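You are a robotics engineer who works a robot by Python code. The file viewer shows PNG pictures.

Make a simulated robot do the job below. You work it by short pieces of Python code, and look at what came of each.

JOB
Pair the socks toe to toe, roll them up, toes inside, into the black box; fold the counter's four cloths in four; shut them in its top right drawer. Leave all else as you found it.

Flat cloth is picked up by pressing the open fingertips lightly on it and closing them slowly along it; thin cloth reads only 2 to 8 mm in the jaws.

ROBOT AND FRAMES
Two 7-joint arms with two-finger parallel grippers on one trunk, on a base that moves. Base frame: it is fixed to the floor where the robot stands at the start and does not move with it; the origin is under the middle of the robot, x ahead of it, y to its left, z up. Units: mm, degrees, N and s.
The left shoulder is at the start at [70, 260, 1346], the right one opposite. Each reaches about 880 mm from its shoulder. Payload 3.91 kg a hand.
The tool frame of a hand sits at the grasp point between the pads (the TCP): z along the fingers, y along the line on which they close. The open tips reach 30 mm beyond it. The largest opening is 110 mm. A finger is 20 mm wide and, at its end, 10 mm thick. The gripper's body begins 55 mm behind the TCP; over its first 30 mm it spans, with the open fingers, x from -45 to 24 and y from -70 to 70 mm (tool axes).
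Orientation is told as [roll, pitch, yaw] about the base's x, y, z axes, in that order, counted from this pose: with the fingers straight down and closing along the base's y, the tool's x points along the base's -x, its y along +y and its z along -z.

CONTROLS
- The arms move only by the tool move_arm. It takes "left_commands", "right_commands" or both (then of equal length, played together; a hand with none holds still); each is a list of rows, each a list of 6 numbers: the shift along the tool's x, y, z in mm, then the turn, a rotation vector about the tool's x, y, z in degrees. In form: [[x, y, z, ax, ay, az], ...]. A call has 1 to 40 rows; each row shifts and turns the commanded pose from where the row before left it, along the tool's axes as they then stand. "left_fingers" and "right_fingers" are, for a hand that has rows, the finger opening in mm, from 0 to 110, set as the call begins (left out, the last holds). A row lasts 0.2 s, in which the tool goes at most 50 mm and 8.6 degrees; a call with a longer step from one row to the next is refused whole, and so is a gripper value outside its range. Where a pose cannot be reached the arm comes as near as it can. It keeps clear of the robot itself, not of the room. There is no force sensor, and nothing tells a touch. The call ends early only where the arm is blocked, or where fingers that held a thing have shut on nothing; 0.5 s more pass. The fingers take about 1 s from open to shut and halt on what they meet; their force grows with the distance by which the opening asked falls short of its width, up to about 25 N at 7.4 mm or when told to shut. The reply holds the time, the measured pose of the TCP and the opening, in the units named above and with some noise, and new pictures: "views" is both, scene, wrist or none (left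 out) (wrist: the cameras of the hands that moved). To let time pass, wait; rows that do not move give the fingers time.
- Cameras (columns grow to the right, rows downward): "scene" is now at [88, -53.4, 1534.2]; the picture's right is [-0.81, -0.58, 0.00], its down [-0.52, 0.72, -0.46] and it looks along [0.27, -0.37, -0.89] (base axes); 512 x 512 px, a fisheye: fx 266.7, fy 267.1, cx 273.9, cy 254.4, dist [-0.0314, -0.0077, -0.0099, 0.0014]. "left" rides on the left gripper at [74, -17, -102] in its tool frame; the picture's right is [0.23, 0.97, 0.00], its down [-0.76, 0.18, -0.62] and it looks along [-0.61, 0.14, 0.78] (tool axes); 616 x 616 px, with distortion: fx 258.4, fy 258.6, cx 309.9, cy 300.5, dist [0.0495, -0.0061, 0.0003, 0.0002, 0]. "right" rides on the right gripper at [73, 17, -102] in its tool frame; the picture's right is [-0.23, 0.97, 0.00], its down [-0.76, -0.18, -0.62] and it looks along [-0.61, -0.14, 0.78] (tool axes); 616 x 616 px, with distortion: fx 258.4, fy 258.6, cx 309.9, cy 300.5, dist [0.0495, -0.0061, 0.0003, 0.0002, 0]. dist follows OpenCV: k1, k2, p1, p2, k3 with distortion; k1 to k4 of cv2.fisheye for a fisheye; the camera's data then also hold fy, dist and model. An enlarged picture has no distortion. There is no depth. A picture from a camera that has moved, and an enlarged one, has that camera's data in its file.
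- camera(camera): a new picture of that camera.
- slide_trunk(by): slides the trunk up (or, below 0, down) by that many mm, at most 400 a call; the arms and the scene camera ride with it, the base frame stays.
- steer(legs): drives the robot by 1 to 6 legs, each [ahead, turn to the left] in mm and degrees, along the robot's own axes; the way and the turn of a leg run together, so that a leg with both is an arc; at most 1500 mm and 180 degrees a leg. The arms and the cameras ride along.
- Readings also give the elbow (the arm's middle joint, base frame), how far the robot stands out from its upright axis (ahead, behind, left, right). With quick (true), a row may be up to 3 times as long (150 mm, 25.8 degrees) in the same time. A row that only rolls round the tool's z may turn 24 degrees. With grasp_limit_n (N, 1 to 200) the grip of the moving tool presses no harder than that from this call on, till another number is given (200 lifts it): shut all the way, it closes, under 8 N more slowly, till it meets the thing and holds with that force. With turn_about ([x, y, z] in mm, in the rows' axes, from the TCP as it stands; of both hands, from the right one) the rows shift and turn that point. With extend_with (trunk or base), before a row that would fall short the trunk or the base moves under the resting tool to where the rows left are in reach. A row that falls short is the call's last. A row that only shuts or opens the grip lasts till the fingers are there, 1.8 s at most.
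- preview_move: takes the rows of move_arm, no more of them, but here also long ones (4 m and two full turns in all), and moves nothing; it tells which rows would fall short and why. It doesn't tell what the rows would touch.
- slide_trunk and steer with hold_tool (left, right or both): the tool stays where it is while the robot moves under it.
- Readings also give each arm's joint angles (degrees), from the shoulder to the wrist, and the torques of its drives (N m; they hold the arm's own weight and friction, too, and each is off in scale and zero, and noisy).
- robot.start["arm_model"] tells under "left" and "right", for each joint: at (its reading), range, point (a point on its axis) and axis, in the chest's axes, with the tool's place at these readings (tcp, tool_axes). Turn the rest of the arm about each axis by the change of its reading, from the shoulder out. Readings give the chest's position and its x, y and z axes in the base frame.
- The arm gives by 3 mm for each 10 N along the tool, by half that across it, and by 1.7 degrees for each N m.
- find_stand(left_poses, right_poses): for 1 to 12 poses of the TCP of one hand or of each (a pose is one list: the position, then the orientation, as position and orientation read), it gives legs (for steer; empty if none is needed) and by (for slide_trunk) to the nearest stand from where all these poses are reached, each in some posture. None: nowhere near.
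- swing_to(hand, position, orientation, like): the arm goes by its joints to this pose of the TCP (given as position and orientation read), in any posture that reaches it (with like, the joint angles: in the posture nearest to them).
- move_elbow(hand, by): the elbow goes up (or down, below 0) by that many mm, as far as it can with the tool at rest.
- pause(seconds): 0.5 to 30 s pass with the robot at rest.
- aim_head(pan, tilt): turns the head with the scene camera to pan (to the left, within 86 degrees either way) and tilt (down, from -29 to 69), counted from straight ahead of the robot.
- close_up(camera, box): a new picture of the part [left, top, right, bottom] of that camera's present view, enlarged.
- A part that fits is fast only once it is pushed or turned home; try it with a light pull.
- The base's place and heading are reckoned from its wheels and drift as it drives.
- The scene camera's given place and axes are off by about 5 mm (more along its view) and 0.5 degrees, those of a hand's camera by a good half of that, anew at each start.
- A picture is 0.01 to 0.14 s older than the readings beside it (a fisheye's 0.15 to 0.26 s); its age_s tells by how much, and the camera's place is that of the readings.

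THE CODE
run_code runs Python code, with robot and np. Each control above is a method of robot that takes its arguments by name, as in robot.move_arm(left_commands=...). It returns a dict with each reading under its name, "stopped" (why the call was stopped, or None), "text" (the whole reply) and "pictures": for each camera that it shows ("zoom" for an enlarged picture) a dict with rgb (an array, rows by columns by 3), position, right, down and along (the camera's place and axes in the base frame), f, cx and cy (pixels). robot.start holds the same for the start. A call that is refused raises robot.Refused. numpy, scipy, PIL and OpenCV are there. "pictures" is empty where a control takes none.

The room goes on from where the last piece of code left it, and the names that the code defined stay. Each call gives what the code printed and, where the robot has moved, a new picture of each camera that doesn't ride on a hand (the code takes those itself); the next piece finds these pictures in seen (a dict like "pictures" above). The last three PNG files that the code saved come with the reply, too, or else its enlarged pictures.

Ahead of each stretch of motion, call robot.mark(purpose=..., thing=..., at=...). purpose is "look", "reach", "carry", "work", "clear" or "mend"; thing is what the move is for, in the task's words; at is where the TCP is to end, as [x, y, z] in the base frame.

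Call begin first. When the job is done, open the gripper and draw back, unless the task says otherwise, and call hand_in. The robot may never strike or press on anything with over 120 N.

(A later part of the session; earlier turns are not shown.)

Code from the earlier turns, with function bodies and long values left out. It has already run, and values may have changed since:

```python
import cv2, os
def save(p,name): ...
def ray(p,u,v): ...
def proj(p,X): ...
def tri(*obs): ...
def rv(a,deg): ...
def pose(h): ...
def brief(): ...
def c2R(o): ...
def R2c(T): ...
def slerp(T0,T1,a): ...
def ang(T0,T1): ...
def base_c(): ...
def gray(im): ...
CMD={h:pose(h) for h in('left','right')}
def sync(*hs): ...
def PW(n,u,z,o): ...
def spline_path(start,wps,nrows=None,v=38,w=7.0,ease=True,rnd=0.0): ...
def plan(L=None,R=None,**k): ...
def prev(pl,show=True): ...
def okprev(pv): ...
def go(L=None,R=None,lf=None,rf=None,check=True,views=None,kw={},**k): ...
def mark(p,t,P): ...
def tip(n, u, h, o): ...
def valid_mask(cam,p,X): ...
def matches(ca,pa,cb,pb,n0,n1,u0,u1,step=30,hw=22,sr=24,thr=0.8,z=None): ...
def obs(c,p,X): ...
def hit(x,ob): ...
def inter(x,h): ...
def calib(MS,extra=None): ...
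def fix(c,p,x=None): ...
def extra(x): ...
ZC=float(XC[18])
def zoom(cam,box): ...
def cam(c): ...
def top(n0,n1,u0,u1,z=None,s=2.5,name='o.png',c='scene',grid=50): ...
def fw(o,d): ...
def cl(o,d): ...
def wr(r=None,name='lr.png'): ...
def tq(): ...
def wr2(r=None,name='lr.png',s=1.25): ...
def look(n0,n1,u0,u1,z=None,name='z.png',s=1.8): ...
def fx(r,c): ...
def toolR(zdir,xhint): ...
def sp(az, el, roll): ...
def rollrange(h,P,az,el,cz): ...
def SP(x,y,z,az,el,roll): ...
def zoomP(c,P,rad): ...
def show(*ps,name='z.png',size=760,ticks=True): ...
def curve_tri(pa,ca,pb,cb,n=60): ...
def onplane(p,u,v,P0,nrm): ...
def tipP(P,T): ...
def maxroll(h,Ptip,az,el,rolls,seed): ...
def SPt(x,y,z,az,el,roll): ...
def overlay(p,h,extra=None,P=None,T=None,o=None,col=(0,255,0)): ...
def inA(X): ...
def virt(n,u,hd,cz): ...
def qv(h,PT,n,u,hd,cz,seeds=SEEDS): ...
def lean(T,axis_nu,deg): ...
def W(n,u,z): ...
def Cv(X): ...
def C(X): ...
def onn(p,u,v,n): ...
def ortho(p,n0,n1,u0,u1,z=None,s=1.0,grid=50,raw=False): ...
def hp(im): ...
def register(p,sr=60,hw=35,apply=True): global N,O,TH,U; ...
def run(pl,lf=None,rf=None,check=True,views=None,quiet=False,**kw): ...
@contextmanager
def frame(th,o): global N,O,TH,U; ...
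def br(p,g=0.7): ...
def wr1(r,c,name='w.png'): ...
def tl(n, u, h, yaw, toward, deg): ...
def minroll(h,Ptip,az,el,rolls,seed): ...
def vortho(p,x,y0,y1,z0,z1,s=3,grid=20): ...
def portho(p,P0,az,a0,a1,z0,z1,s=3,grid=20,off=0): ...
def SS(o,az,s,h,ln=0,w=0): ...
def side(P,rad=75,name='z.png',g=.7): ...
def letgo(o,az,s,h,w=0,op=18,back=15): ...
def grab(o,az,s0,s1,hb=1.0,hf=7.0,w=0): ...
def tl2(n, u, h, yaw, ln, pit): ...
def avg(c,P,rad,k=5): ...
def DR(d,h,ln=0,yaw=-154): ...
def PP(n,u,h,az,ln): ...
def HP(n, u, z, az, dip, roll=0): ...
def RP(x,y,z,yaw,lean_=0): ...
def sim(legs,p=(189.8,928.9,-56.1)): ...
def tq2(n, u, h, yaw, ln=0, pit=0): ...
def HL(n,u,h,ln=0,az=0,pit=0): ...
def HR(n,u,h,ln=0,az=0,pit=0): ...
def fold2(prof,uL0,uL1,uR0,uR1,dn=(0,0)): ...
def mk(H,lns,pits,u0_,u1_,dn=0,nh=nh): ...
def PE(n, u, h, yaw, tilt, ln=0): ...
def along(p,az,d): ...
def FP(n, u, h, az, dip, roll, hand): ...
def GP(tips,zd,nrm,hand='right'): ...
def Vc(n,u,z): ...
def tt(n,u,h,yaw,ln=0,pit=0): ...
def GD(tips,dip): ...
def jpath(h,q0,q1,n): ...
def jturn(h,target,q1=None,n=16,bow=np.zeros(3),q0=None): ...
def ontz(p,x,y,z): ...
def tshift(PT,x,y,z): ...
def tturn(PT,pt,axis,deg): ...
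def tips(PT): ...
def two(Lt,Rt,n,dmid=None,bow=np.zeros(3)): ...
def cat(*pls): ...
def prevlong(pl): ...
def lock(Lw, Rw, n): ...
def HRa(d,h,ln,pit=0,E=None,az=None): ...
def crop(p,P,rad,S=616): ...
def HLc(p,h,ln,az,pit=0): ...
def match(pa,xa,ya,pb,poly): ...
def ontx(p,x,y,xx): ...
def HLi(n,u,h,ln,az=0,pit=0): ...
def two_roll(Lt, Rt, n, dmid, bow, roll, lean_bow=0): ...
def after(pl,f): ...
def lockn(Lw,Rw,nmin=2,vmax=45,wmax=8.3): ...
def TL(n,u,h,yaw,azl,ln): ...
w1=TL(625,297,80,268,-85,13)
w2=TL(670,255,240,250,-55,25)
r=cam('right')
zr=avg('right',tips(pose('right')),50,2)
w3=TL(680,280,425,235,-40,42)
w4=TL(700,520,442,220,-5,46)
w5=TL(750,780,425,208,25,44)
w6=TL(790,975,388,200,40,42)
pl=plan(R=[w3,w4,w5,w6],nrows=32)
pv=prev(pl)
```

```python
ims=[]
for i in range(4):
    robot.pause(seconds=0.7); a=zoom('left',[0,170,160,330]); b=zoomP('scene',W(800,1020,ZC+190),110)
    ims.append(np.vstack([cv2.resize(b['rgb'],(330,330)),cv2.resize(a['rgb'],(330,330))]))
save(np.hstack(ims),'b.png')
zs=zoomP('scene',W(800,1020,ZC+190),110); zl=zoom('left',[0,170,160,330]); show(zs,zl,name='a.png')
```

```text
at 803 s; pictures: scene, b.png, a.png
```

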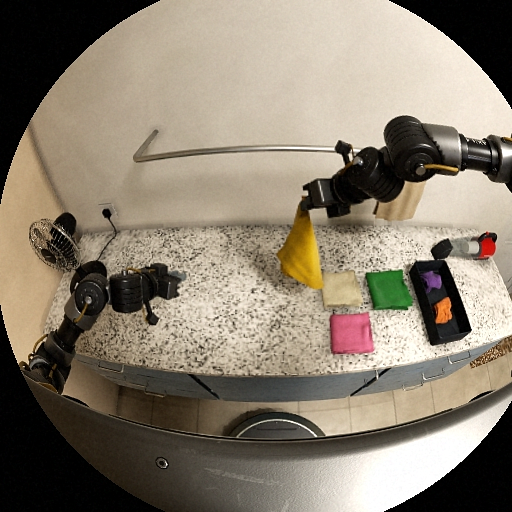

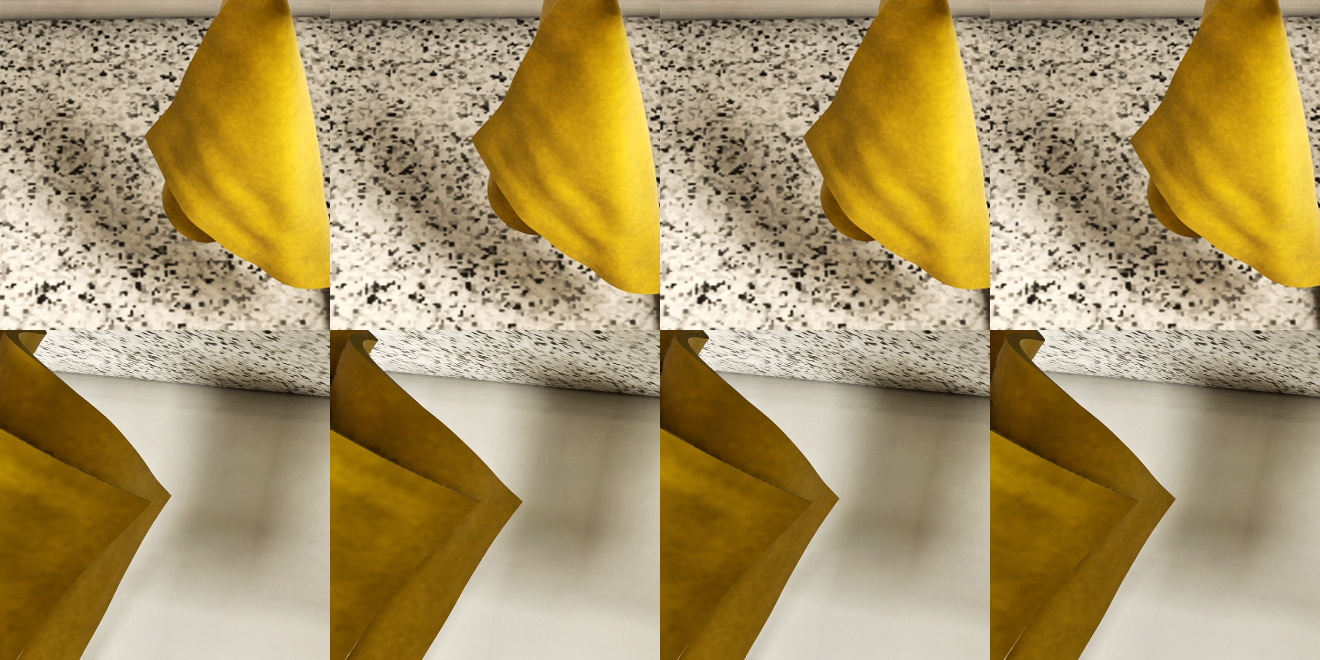

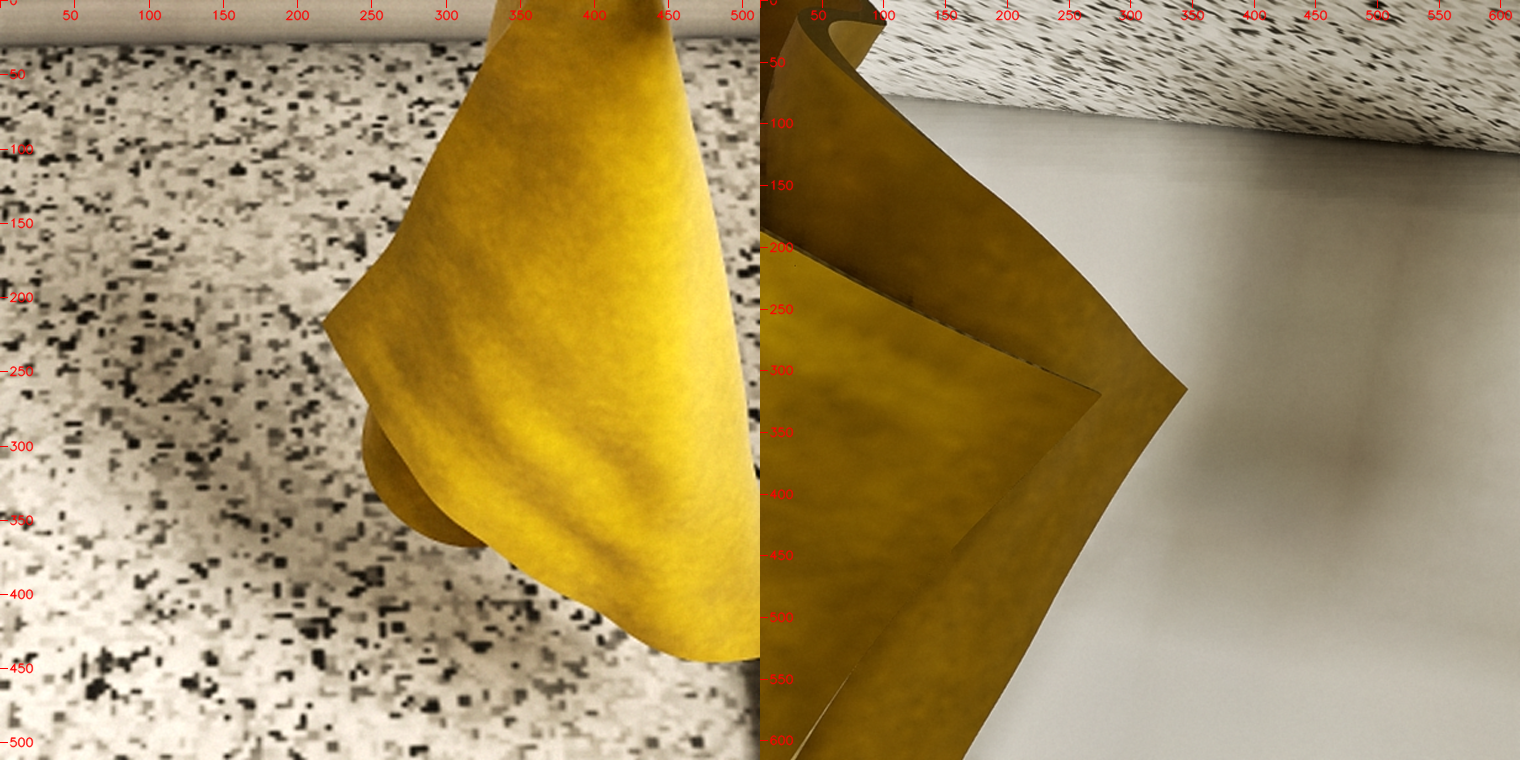

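```python
B1,e=tri((zl,276,319),(zs,218,217)); print('B',C(B1)-[0,0,ZC],e,np.linalg.norm(B1-tips(pose('right'))))
X,e=tri((zl,346,315),(zs,218,217)); print('D?',C(X)-[0,0,ZC],e,np.linalg.norm(X-tips(pose('right'))))
es=[(218,217),(245,187),(268,158),(290,110),(330,42),(345,12)]
for x,y in [(240,360),(190,414),(140,470),(80,540),(30,610)]:
    X2,e=match(zl,x,y,zs,es); print('AB',C(X2)-[0,0,ZC],e)
bs=[(218,217),(250,272),(275,312),(300,346),(340,378),(400,410)]
for x,y in [(220,293),(150,262),(80,227),(5,188)]:
    X2,e=match(zl,x,y,zs,bs); print('BC',C(X2)-[0,0,ZC],e)
o,d=ray(zl,346,315)
for t in range(380,520,20): X=o+d*t; print(t,(C(X)-[0,0,ZC]).round(),round(np.linalg.norm(X-tips(pose('right')))),proj(zs,X).round())
```

```text
B [ 812.  1036.9  201.8] [1.0, 1.0] 200.15988069072995
D? [ 823.7 1038.7  193.5] [3.3, 3.3] 210.1666866073586
AB [ 805.9 1035.5  214.1] 0.0
AB [ 802.4 1028.7  230.3] 0.0
AB [ 798.9 1022.4  246.6] 0.0
AB [ 793.9 1016.6  266.1] 0.0
AB [ 789.7 1013.2  284.4] 0.1
BC [ 801.  1030.8  198. ] 0.1
BC [ 788.9 1024.4  194.6] 0.1
BC [ 777.9 1017.7  190.4] 0.1
BC [ 767.2 1010.4  185.8] 0.0
380 [ 829. 1037.  195.] 209 [218. 200.]
400 [ 841. 1021.  193.] 209 [252. 181.]
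420 [ 854. 1006.  191.] 212 [285. 162.]
440 [866. 990. 189.] 216 [318. 144.]
460 [879. 975. 188.] 221 [349. 126.]
480 [891. 959. 186.] 229 [380. 109.]
500 [903. 944. 184.] 237 [410.  92.]
at 803 s; pictures: none, as the robot has not moved
```

```python
P0,T0=CMD['right']; t0=tips(CMD['right']); Rz=rv([0,0,1],75)
Rt=tipP(W(765,990,ZC+388),Rz@T0); print(R2c(Rt[1]),Cv(Rt[1][:,2]))
Bn=tips(Rt)+Rz@(B1-t0); print(C(Bn)-[0,0,ZC])
Lt=FP(C(Bn)[0]-14,C(Bn)[1]+85,228,-75,15,180,'l')
pl=lockn([Lt],[Rt],nmin=16); pv=prev(pl)
if okprev(pv):
    mark('reach','yellow cloth, second corner',Bn); run(pl,lf=30); robot.pause(seconds=2.5)
    zs=zoomP('scene',Bn,110); zl=zoomP('left',Bn,70); show(zs,zl,name='a.png'); brief()
```

```text
[-17.1  39.  -91.1] [-0.3  0.6 -0.7]
[ 710.9 1027.2  201.8]
16 rows: every row is in reach
  left tips [ 697.6 1112.9  228.7] err [0.6 0.6 0.7] 0.2 open 29.6 q [ 23  35 -34 102 -46   7  37]
  right tips [764.4 988.4 390.6] err [-0.6 -1.7  2.5] 0.5 open 4.4 q [ 107   20 -119   77  -35   53 -106]
t 807.0 stop None base [ 194.2 1039.7] -0.1 chest z 1420.9 out [690.0, 280.0, 540.0, 440.0]
left nuz [ 690.  1140.8 1077.2] rpy [  0.4 -75.  -75.2] open 29.6 q [ 22.6  34.9 -33.5 101.5 -46.5   6.9  36.7] elb [ 415.1 1503.2 1135. ]
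right nuz [ 772.9  970.1 1253.5] rpy [-17.1  39.4 -90.9] open 4.4 q [ 107.1   19.6 -119.3   77.2  -34.7   53.  -105.8] elb [ 615.4  676.5 1514. ]
at 810 s; pictures: scene, a.png
```

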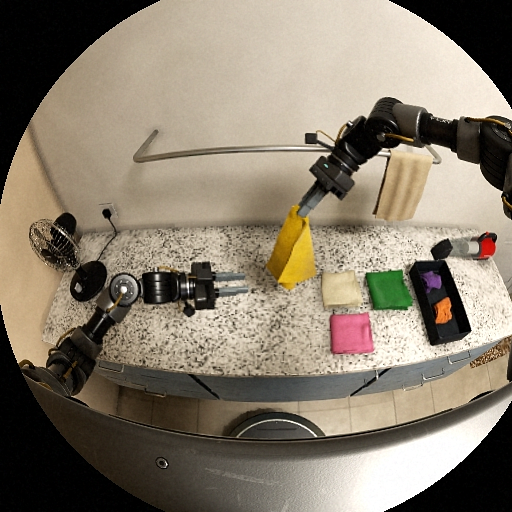

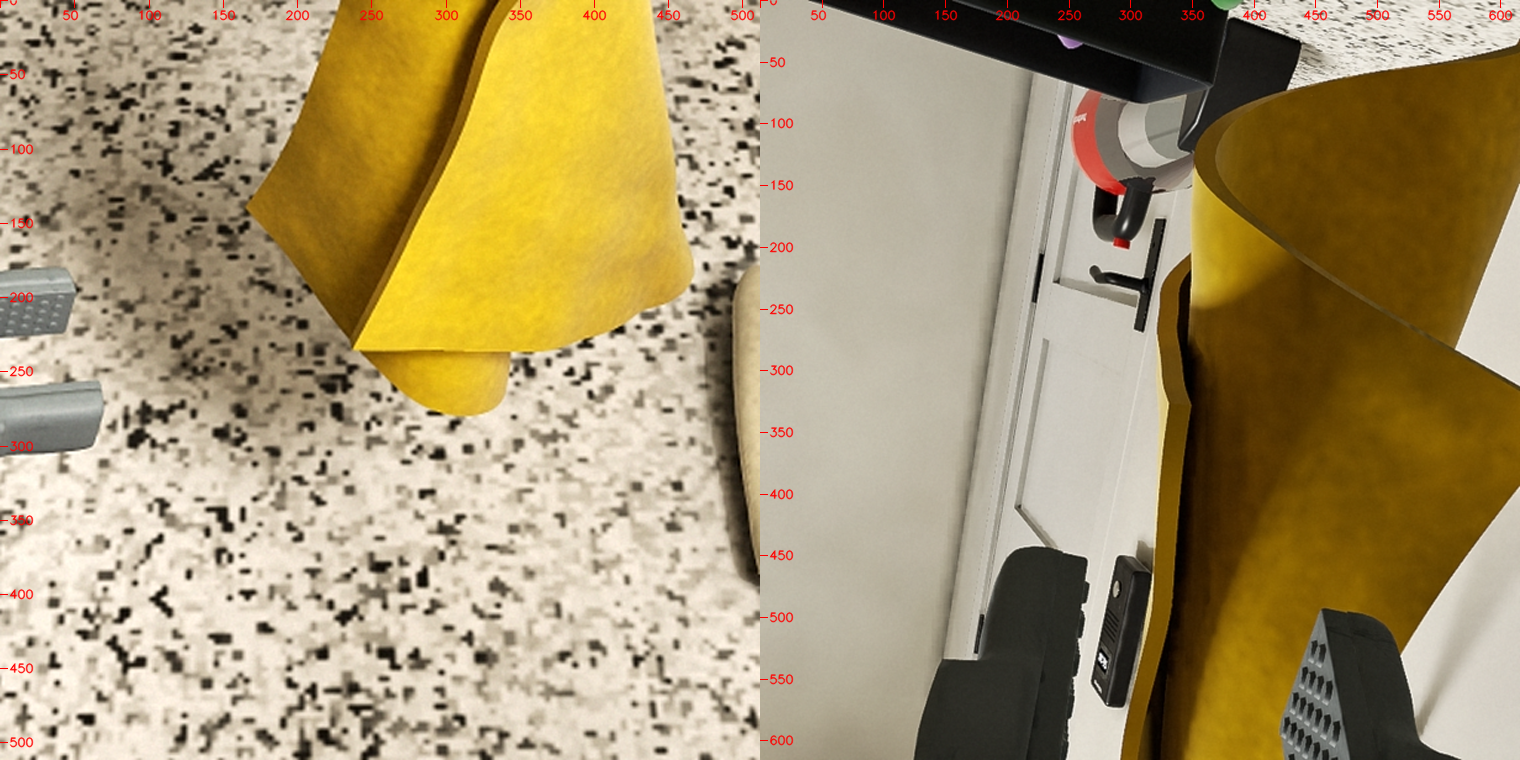

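```python
P,T=pose('left')
X,e=tri((zl,339,327),(zs,240,234)); print('B',C(X)-[0,0,ZC],e,(T.T@(X-P)).round(1))
es=[(240,234),(262,185),(285,135),(310,85),(322,35),(340,0)]
for x,y in [(333,380),(328,450),(325,520),(310,570)]:
    X2,e=match(zl,x,y,zs,es); print('AB',C(X2)-[0,0,ZC],e,(T.T@(X2-P)).round(1))
bs=[(240,235),(300,236),(370,235),(420,220),(465,190)]
for x,y in [(333,290),(329,255),(338,225)]:
    X2,e=match(zl,x,y,zs,bs); print('BC',C(X2)-[0,0,ZC],e,(T.T@(X2-P)).round(1))
ds=[(167,140),(200,180),(240,230),(280,268),(315,280),(338,265)]
for x,y in [(600,305),(520,260),(440,208),(380,170),(358,125)]:
    X2,e=match(zl,x,y,zs,ds); print('DC',C(X2)-[0,0,ZC],e,(T.T@(X2-P)).round(1))
ims=[]
for i in range(5):
    robot.pause(seconds=0.5); a=zoomP('left',Bn,70); ims.append(cv2.resize(a['rgb'],(308,308)))
save(np.hstack(ims),'b.png')
```

```text
B [ 717.3 1034.6  205.2] [0.6, 0.6] [  1.8  -1.5 114.1]
AB [ 719.1 1031.4  217.5] 0.1 [-11.   -0.5 114.3]
AB [ 724.4 1024.7  236.3] 0.1 [-31.1   2.8 117. ]
AB [ 730.9 1016.7  257.6] 0.1 [-54.2   7.1 120.6]
AB [ 731.7 1011.7  274.8] 0.1 [-72.1   6.6 121. ]
BC [ 721.2 1011.9  198.3] 0.0 [  2.5  -3.6 138. ]
BC [726.  988.5 190.9] 0.0 [  3.5  -5.1 162.9]
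BC [731.4 974.5 182.8] 0.0 [  7.5  -3.6 179.4]
DC [ 769.1 1057.8  186.7] 0.1 [ 22.1  54.6 110.2]
DC [ 752.9 1044.8  181.3] 0.1 [ 25.1  35.5 119.6]
DC [ 736.6 1030.7  174.6] 0.1 [ 29.1  16.1 130.5]
DC [ 724.8 1017.6  169.3] 0.1 [ 31.7   1.3 141. ]
DC [ 722.6 1000.9  159.7] 0.0 [ 37.   -5.2 158.6]
at 812 s; pictures: scene, b.png
```

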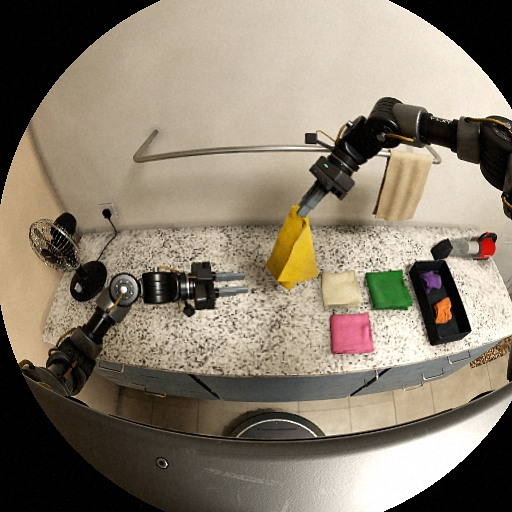

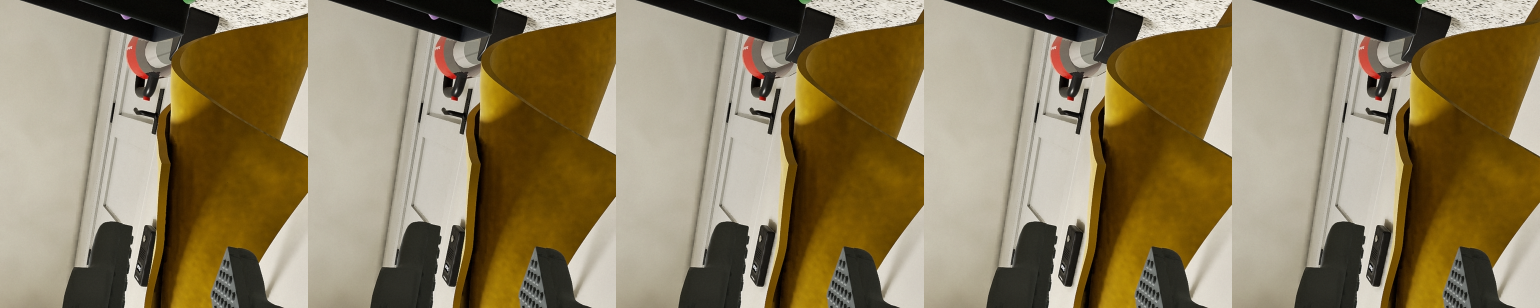

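```python
b0=CMD['left']
go(L=[tshift(b0,-15.5,-8,55),tshift(b0,-15.5,-8,98)],v=20)
P,T=pose('left'); zl=zoomP('left',P+25*T[:,2],50); zs=zoomP('scene',P+25*T[:,2],80); show(zs,zl,name='a.png')
```

```text
left tips [ 715.5 1014.7  218. ] err [ 0.7 -0.2  0.4] 0.3 open 29.6 q [ 27  23 -39  95 -44  -2  34]
at 816 s; pictures: scene, a.png
```

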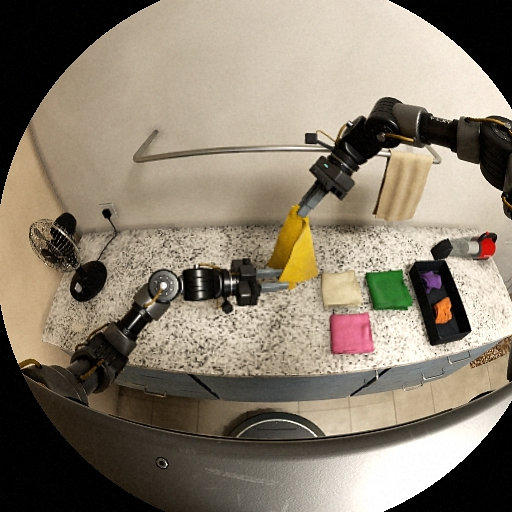

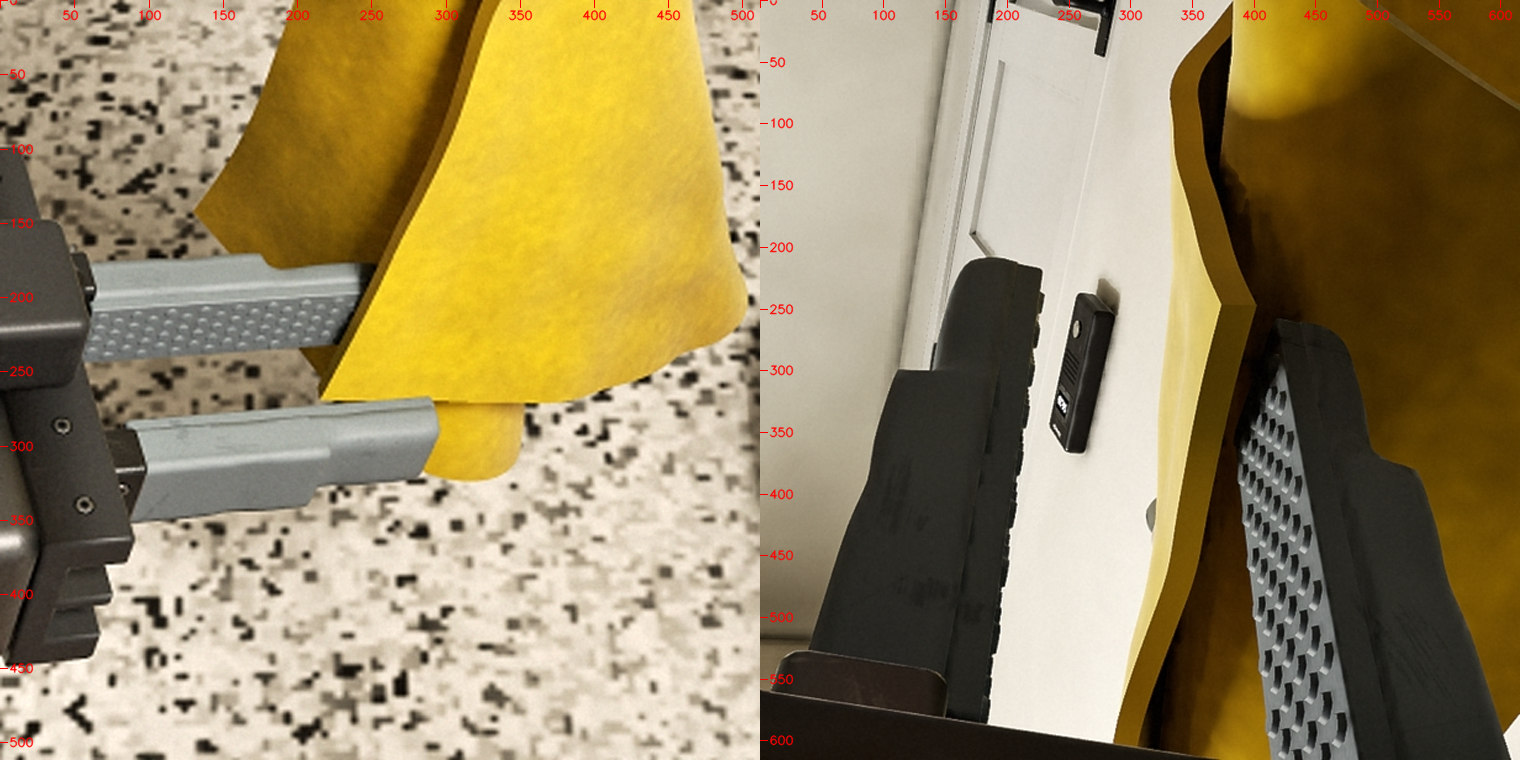

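```python
go(L=tshift(CMD['left'],0,5,4.5),nrows=3,lf=0,kw=dict(grasp_limit_n=20))
P,T=pose('left'); zl=zoomP('left',P+25*T[:,2],50); zs=zoomP('scene',P+25*T[:,2],80); show(zs,zl,name='a.png')
print(np.linalg.norm(tips(pose('left'))-tips(pose('right'))))
```

```text
left tips [ 721.5 1012.1  217.4] err [0.7 0.2 1. ] 0.2 open 2.8 q [ 28  22 -40  93 -44  -1  33]
179.6257898780289
at 817 s; pictures: scene, a.png
```

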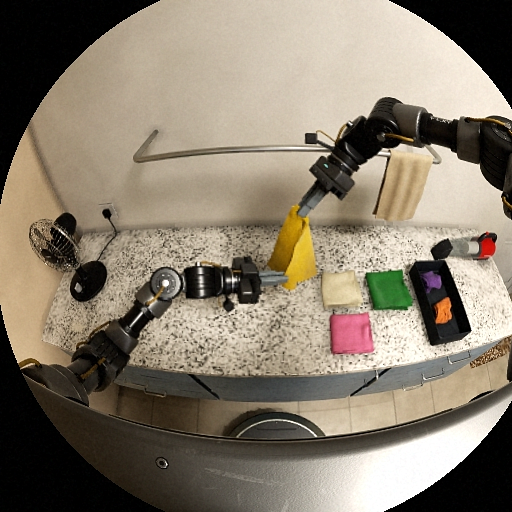

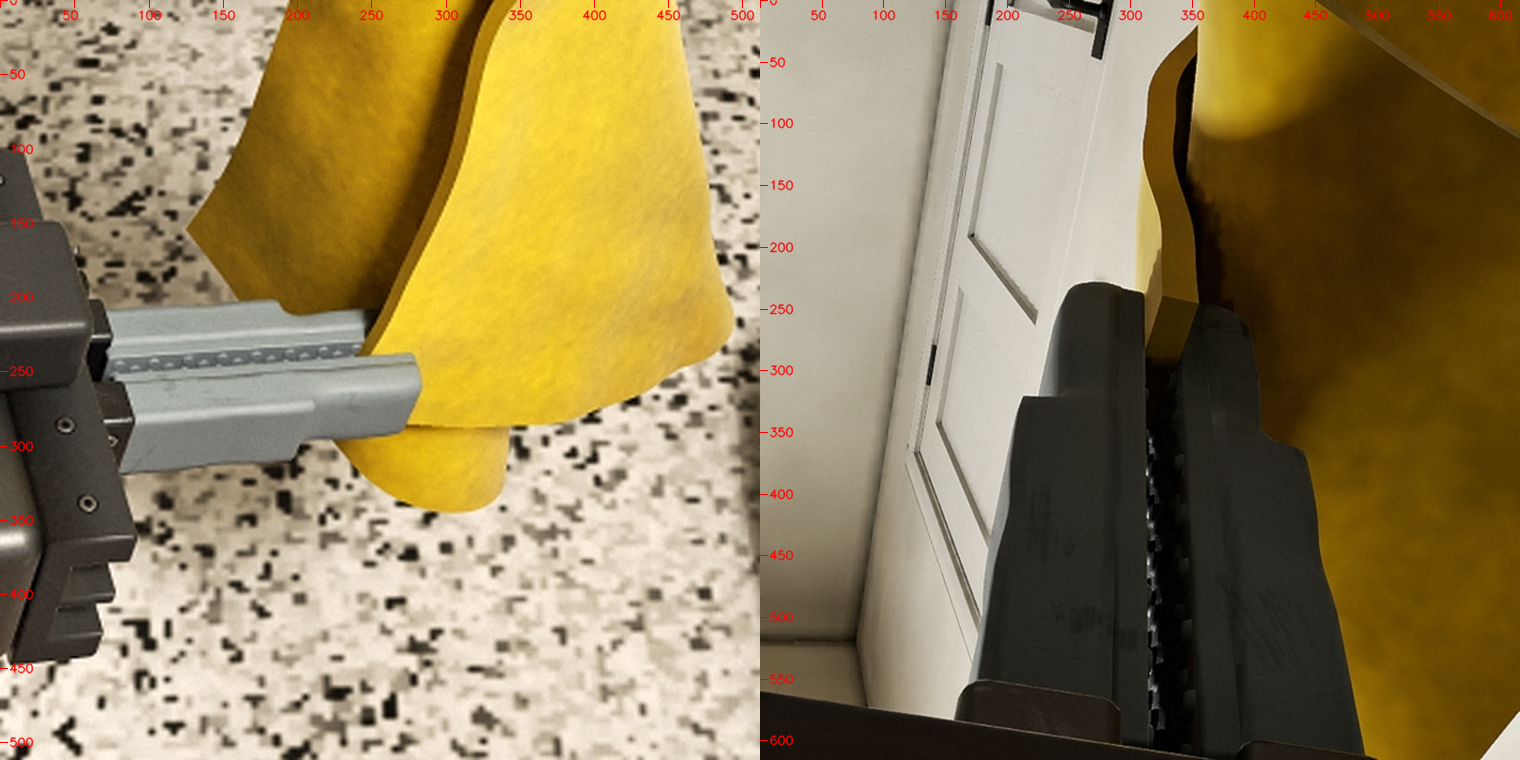

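```python
for cz in (1420,1300):
  for n_ in (620,700,780):
    for az_ in (90,110):
      out=[]
      for pit in (0,-10):
        Q,mg=qv('right',[HR(n_,1120,2,-4,az_,pit)],194,1040,0,cz); out.append((int(mg[0]),Q[0].round().astype(int).tolist()))
      print(cz,n_,az_,out)
def two_mid(Lt,Rt,Rm,n,dmid,bow):
    pl=two(Lt,Rt,n,dmid,bow); k=np.linspace(0,1,n+1)[1:]; k=k-0.25*np.sin(2*np.pi*k)/(2*np.pi); T0=CMD['right'][1]; a0,a1=ang(T0,Rm),ang(Rm,Rt[1]); f=a0/(a0+a1)
    pl['right']=[tipP(tips(p),slerp(T0,Rm,a/f) if a<f else slerp(Rm,Rt[1],(a-f)/(1-f))) for p,a in zip(pl['right'],k)]; return pl
for n0,lnL,pL in [(700,30,12),(700,22,15),(690,34,10)]:
    Lt=HL(n0,1130,280,lnL,0,pL); Rt=HR(n0,935,262,20,0,14); Rm=TL(0,0,0,180,60,32)[1]
    pl=two_mid(Lt,Rt,Rm,26,4,Vc(25,0,0)); print(max(ang(a[1],b[1]) for a,b in zip(pl['right'],pl['right'][1:])))
    seq=[(n0+5,225,22),(n0+60,195,22),(n0+130,140,22),(n0+175,100,24),(n0+130,100,28),(n0+70,50,40),(n0+40,14,46)]
    p2=after(pl,lambda:lock([HL(n,1140,h,max(l,lnL),0,pL) for n,h,l in seq],[HR(n,930,h,l,0,12) for n,h,l in seq],14))
    prevlong(cat(pl,p2))
```

```text
1420 620 90 [(5, [44, -17, -65, 42, -75, -58, -48]), (10, [27, -12, -52, 64, -52, -85, -76])]
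1420 620 110 [(6, [34, -17, -46, 49, -68, -79, -86]), (12, [30, -10, -55, 65, -61, -79, -84])]
1420 700 90 [(1, [44, -21, -42, 27, -42, -71, -96]), (7, [42, -16, -57, 42, -49, -69, -77])]
1420 700 110 [(2, [46, -21, -47, 26, -48, -66, -108]), (9, [44, -13, -64, 45, -55, -61, -87])]
1420 780 90 [(-1, [52, -23, -19, 4, 9, -63, 172]), (-1, [47, -23, -20, 11, 25, -57, 172])]
1420 780 110 [(-1, [46, -23, -24, 17, 7, -69, 172]), (-1, [45, -23, 13, 19, 53, -39, 132])]
1300 620 90 [(5, [78, -17, -109, 72, -76, -7, 0]), (4, [19, -15, -45, 89, -19, -111, -115])]
1300 620 110 [(0, [18, -23, -30, 83, -33, -115, -134]), (5, [16, -18, -36, 91, -36, -109, -127])]
1300 700 90 [(2, [75, -21, -103, 44, -78, -6, -24]), (5, [74, -17, -103, 59, -77, -19, -12])]
1300 700 110 [(-1, [40, -23, -55, 51, 73, -107, 144]), (3, [36, -20, -62, 64, 77, -104, 146])]
1300 780 90 [(-1, [51, -23, -22, 25, 55, -84, 165]), (2, [55, -20, -40, 34, -62, -76, -78])]
1300 780 110 [(-1, [48, -23, -28, 32, 47, -88, 154]), (5, [57, -18, -46, 36, -68, -66, -88])]
8.679961851912116
True 
8.679961851912116
True 
8.679961851912116
True
at 817 s; pictures: scene
```

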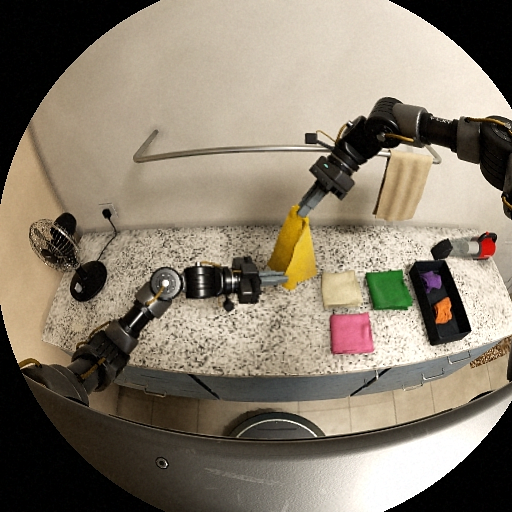

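```python
for n0,lnL,pL,lnR,pR in [(620,30,15,15,18),(620,15,25,10,22),(640,30,15,15,18),(640,15,25,15,20),(660,25,20,15,18)]:
    Lt=HL(n0,1128,280,lnL,0,pL); Rt=HR(n0,933,262,lnR,0,pR); Rm=TL(0,0,0,180,60,30)[1]
    pl=two_mid(Lt,Rt,Rm,26,4,Vc(40,0,0))
    seq=[(n0+5,225,15),(n0+60,195,20),(n0+130,140,22),(n0+175,100,24),(n0+130,100,28),(n0+70,50,40),(n0+35,14,46)]
    p2=after(pl,lambda:lock([HL(n,1138,h,max(l,lnL),0,min(pL,15)) for n,h,l in seq],[HR(n,926,h,l,0,15) for n,h,l in seq],14))
    print(n0,lnL,pL); prevlong(cat(pl,p2))
```

```text
620 30 15
True 
620 15 25
True 
640 30 15
True 
640 15 25
True 
660 25 20
True
at 817 s; pictures: scene
```

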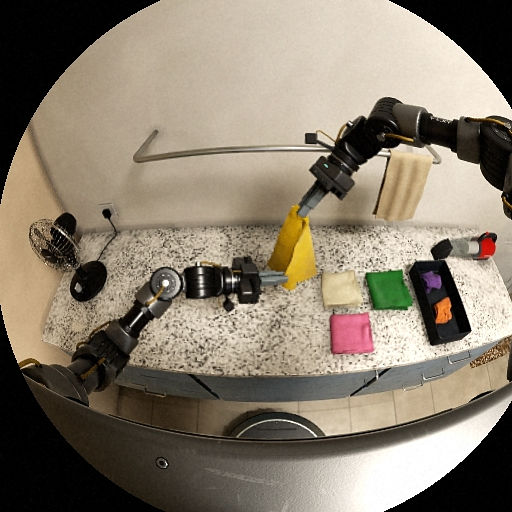

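```python
n0=610; Lt=HL(n0,1130,280,20,0,18); Rt=HR(n0,935,262,14,0,18); Rm=TL(0,0,0,180,60,30)[1]
pl=two_mid(Lt,Rt,Rm,28,4,Vc(40,0,0))
seq=[(n0+5,225,15),(n0+60,195,20),(n0+130,140,22),(n0+175,100,24),(n0+130,100,28),(n0+70,50,40),(n0+35,14,46)]
p2=after(pl,lambda:lock([HL(n,1138,h,max(l,20),0,14) for n,h,l in seq],[HR(n,926,h,l,0,15) for n,h,l in seq],12))
assert prevlong(cat(pl,p2))
mark('work','yellow cloth, spread it',Rt)
run(pl); robot.pause(seconds=1)
zs=zoomP('scene',W(620,1030,ZC+170),220); l=cam('left'); r=cam('right'); show(zs,name='a.png',size=900); show(l,r,name='b.png')
```

```text
True 
  left tips [ 609.8 1129.4  284. ] err [-0.1 -0.7  1. ] 0.5 open 2.8 q [ 87  23 -92 141 -84 -30 120]
  right tips [608.6 933.5 267.3] err [-1.3 -1.7  2.2] 0.5 open 4.4 q [  97   27 -110  136  -59  -25  103]
at 825 s; pictures: scene, a.png, b.png
```

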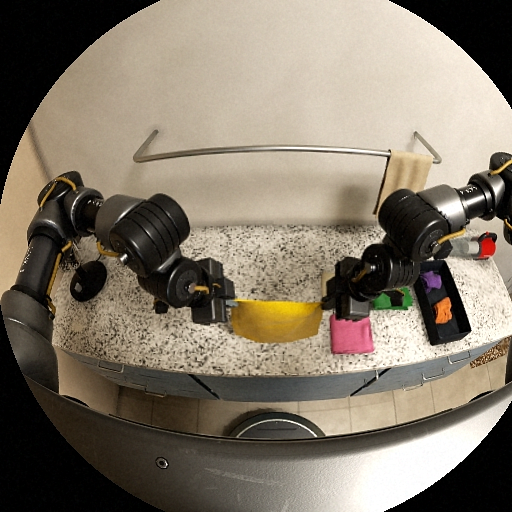

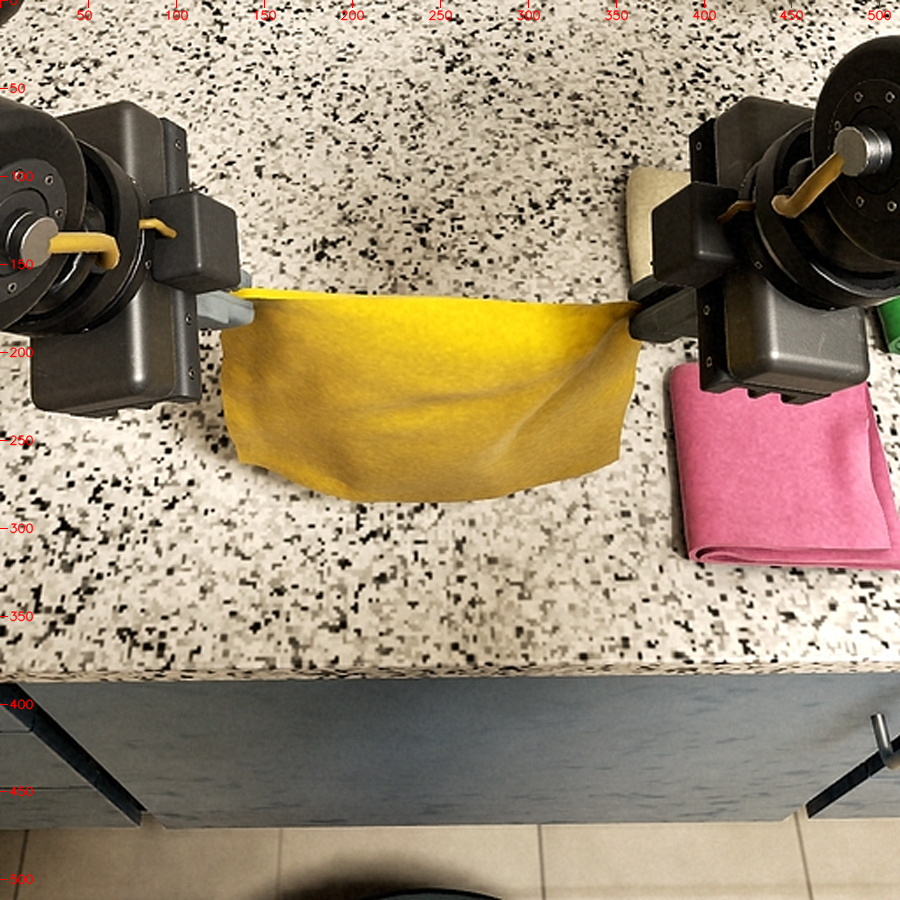

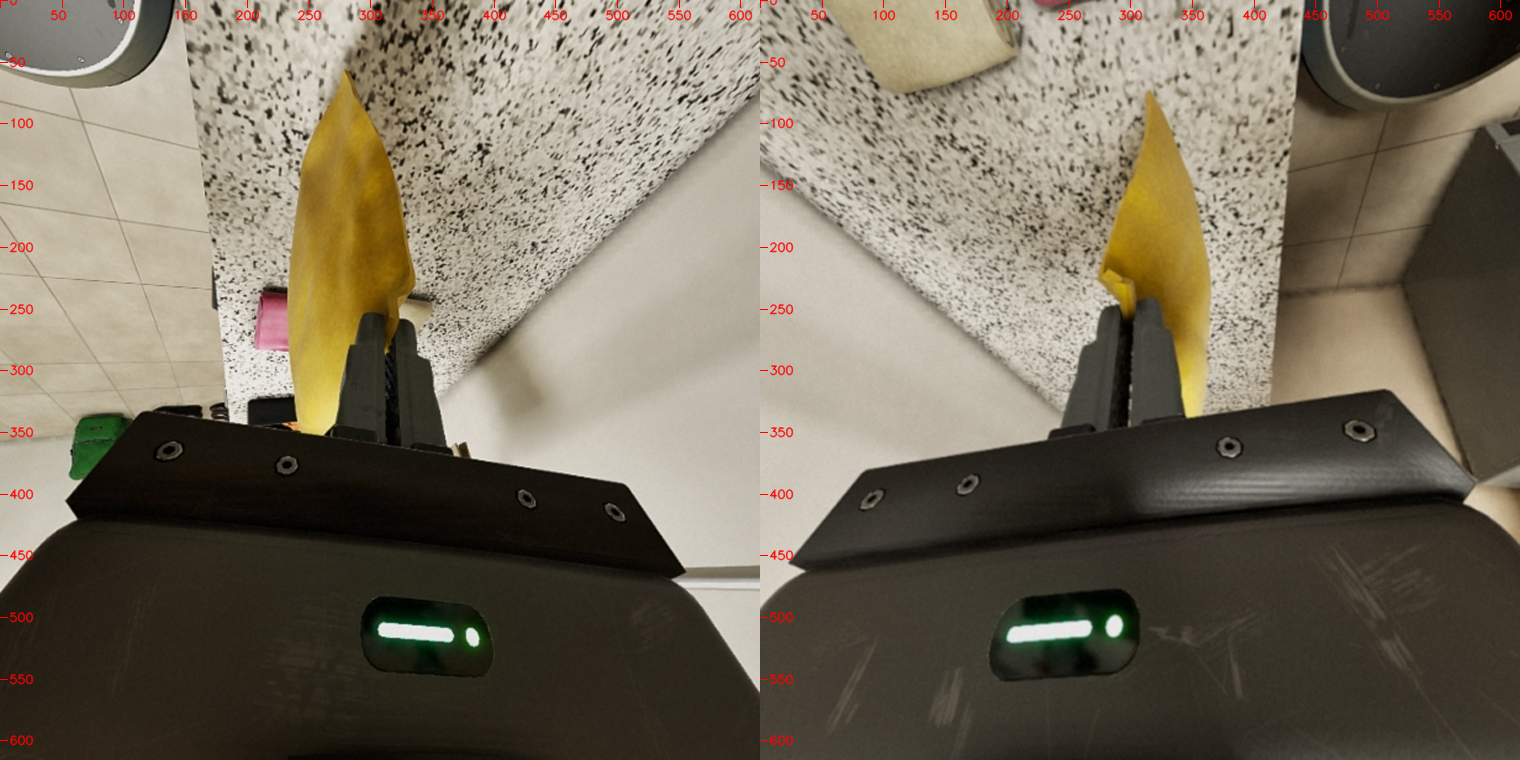

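```python
C_,e=tri((l,280,57),(zs,136,263)); print('left',C(C_)-[0,0,ZC],e)
D_,e=tri((r,314,73),(zs,352,261)); print('right',C(D_)-[0,0,ZC],e, np.linalg.norm(C_-D_))
zl=zoomP('left',tips(pose('left')),45); zr=zoomP('right',tips(pose('right')),45); show(zl,zr,name='b.png')
```

```text
left [ 628.5 1156.1   61.1] [1.8, 1.8]
right [629.4 918.2  53.2] [1.0, 1.0] 238.05222007898698
at 825 s; pictures: b.png
```

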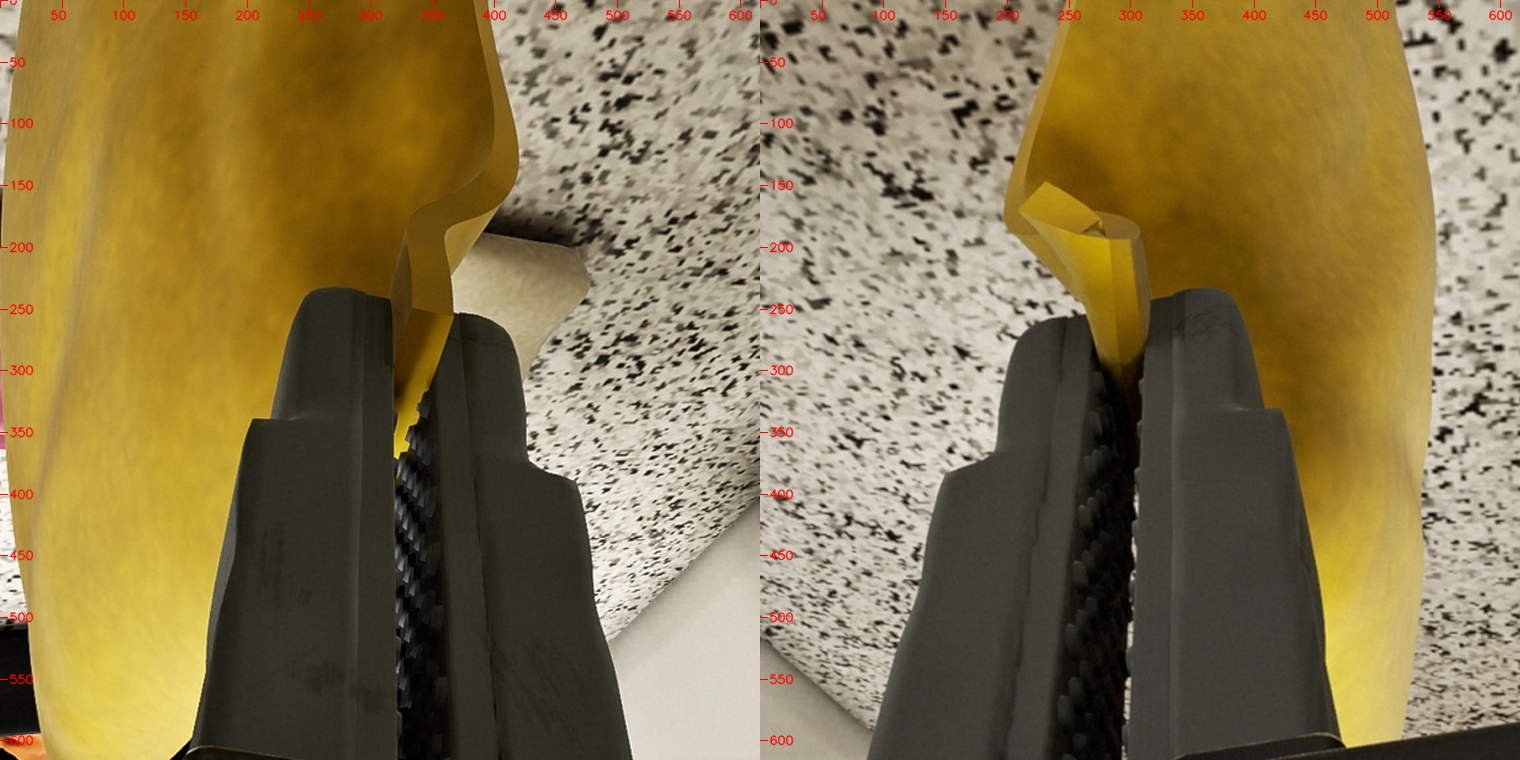

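```python
seq=[(613,232,0),(642,204,.15),(692,182,.4),(742,142,.7),(786,98,1)]
Lp=[HL(n,1131,h,20+4*t,0,10-2*t) for n,h,t in seq]; Rp=[HR(n,929,h-10,14+8*t,0,10-2*t) for n,h,t in seq]
mark('work','yellow cloth, lay it',Rp[-1])
pl=lock(Lp,Rp,16); pv=prev(pl)
if okprev(pv):
    run(pl)
    zs=top(560,900,850,1200,z=ZC+3,s=2.5); l=cam('left'); r=cam('right'); show(l,r,name='b.png')
```

```text
16 rows: every row is in reach
  left tips [ 787.  1130.9   99.6] err [1.  0.  0.2] 0.3 open 2.8 q [  76   16 -112   86  -46  -31   66]
  right tips [784.9 929.9  90.6] err [-1.1  0.9  1.2] 0.1 open 4.4 q [  78   17 -118   86  -42  -26   65]
at 829 s; pictures: scene, o.png, b.png
```

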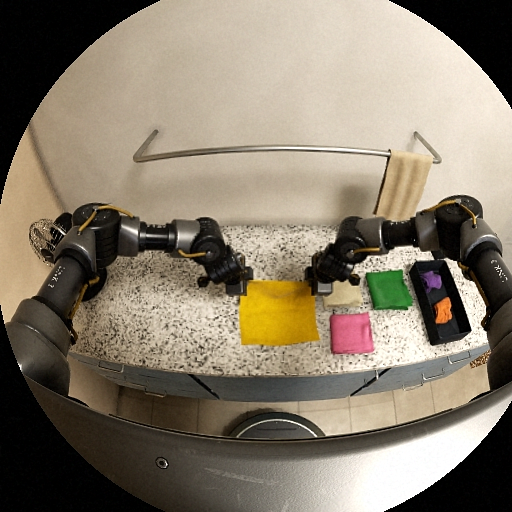

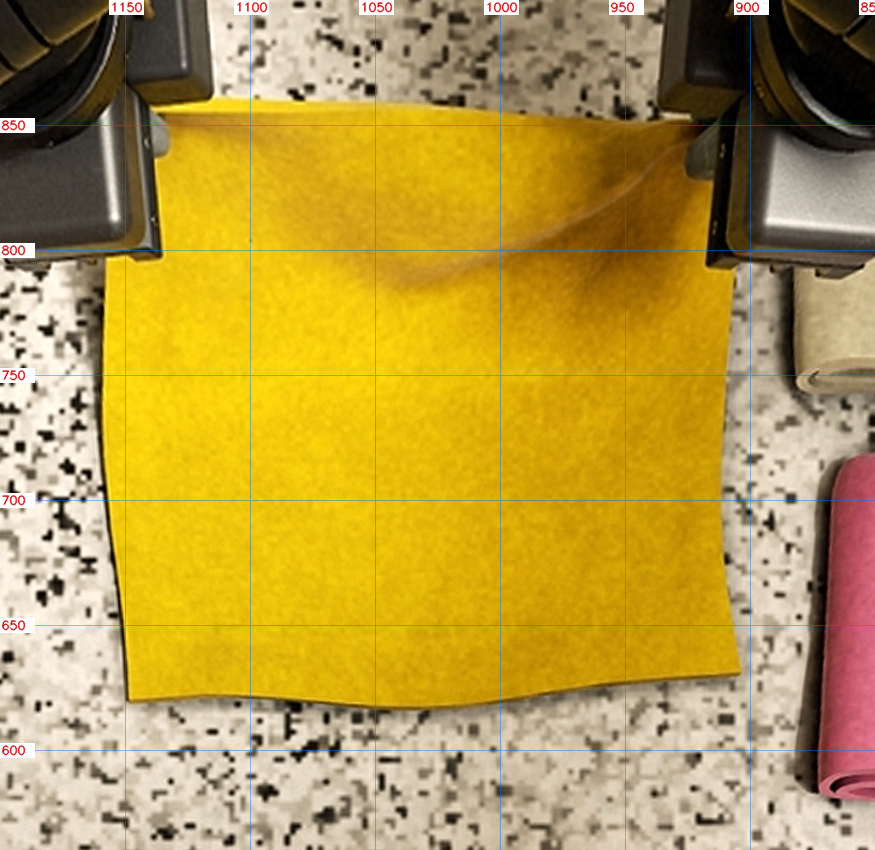

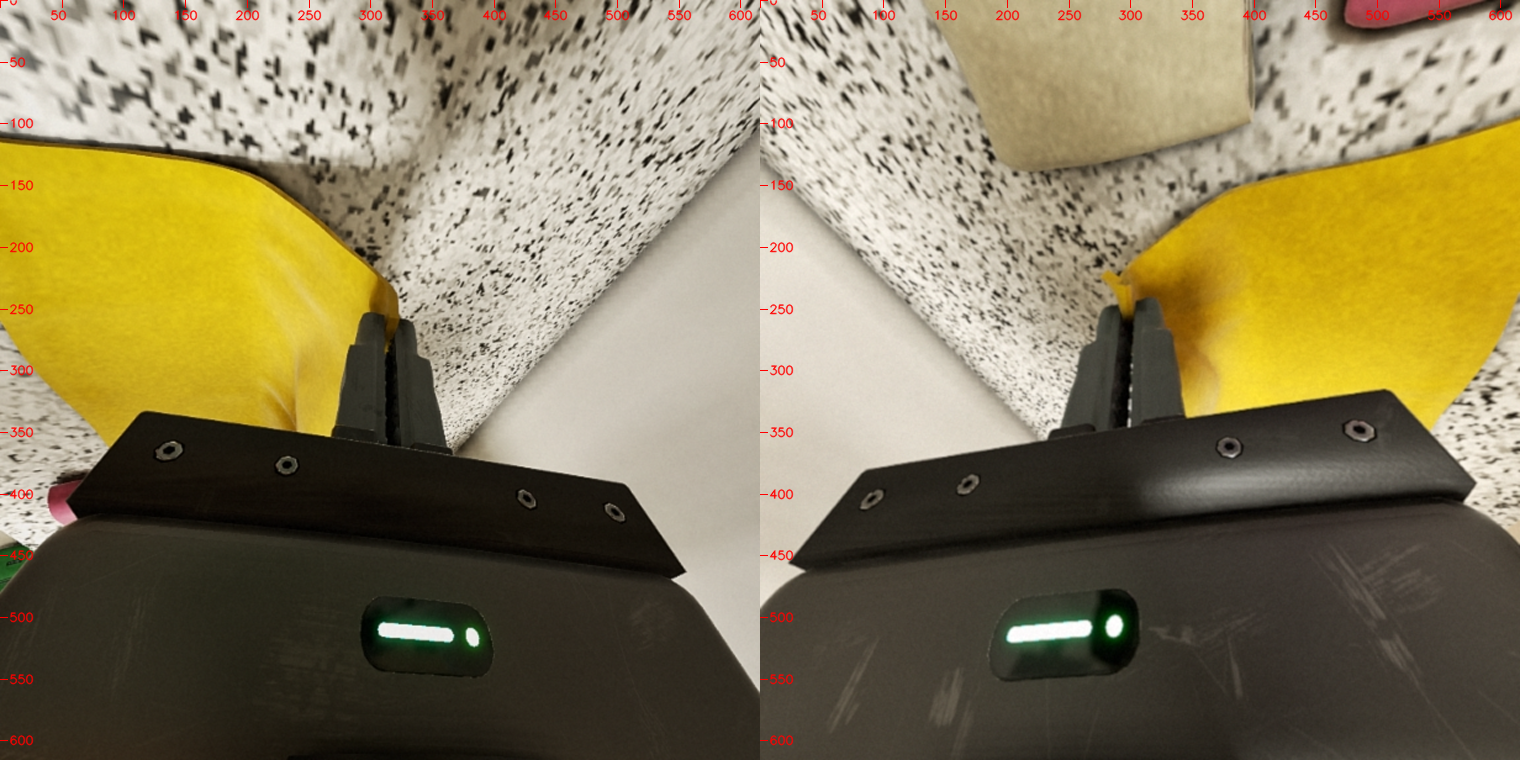

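```python
Lp=[HL(742,1133,102,28,1,8),HL(692,1132,74,37,2,8),HL(655,1131,38,45,2,8),HL(638,1131,16,48,2,8)]
Rp=[HR(752,929,90,26,1,8),HR(708,928,66,36,2,8),HR(675,927,35,44,2,8),HR(660,927,15,47,2,8)]
mark('work','yellow cloth, first fold',Rp[-1])
pl=lock(Lp,Rp,12); pv=prev(pl)
if okprev(pv):
    run(pl)
    zs=top(560,900,850,1200,z=ZC+5,s=2.5); l=cam('left'); r=cam('right'); show(l,r,name='b.png')
```

```text
12 rows: every row is in reach
  left tips [ 637.4 1129.7   18.5] err [-0.5 -1.3  1.2] 0.3 open 2.8 q [  64    5 -141  100  -24  -82   82]
  right tips [658.  927.1  17.9] err [-1.9 -0.1  1.6] 0.4 open 4.4 q [  62   14 -146  100   31  -72   27]
at 832 s; pictures: scene, o.png, b.png
```

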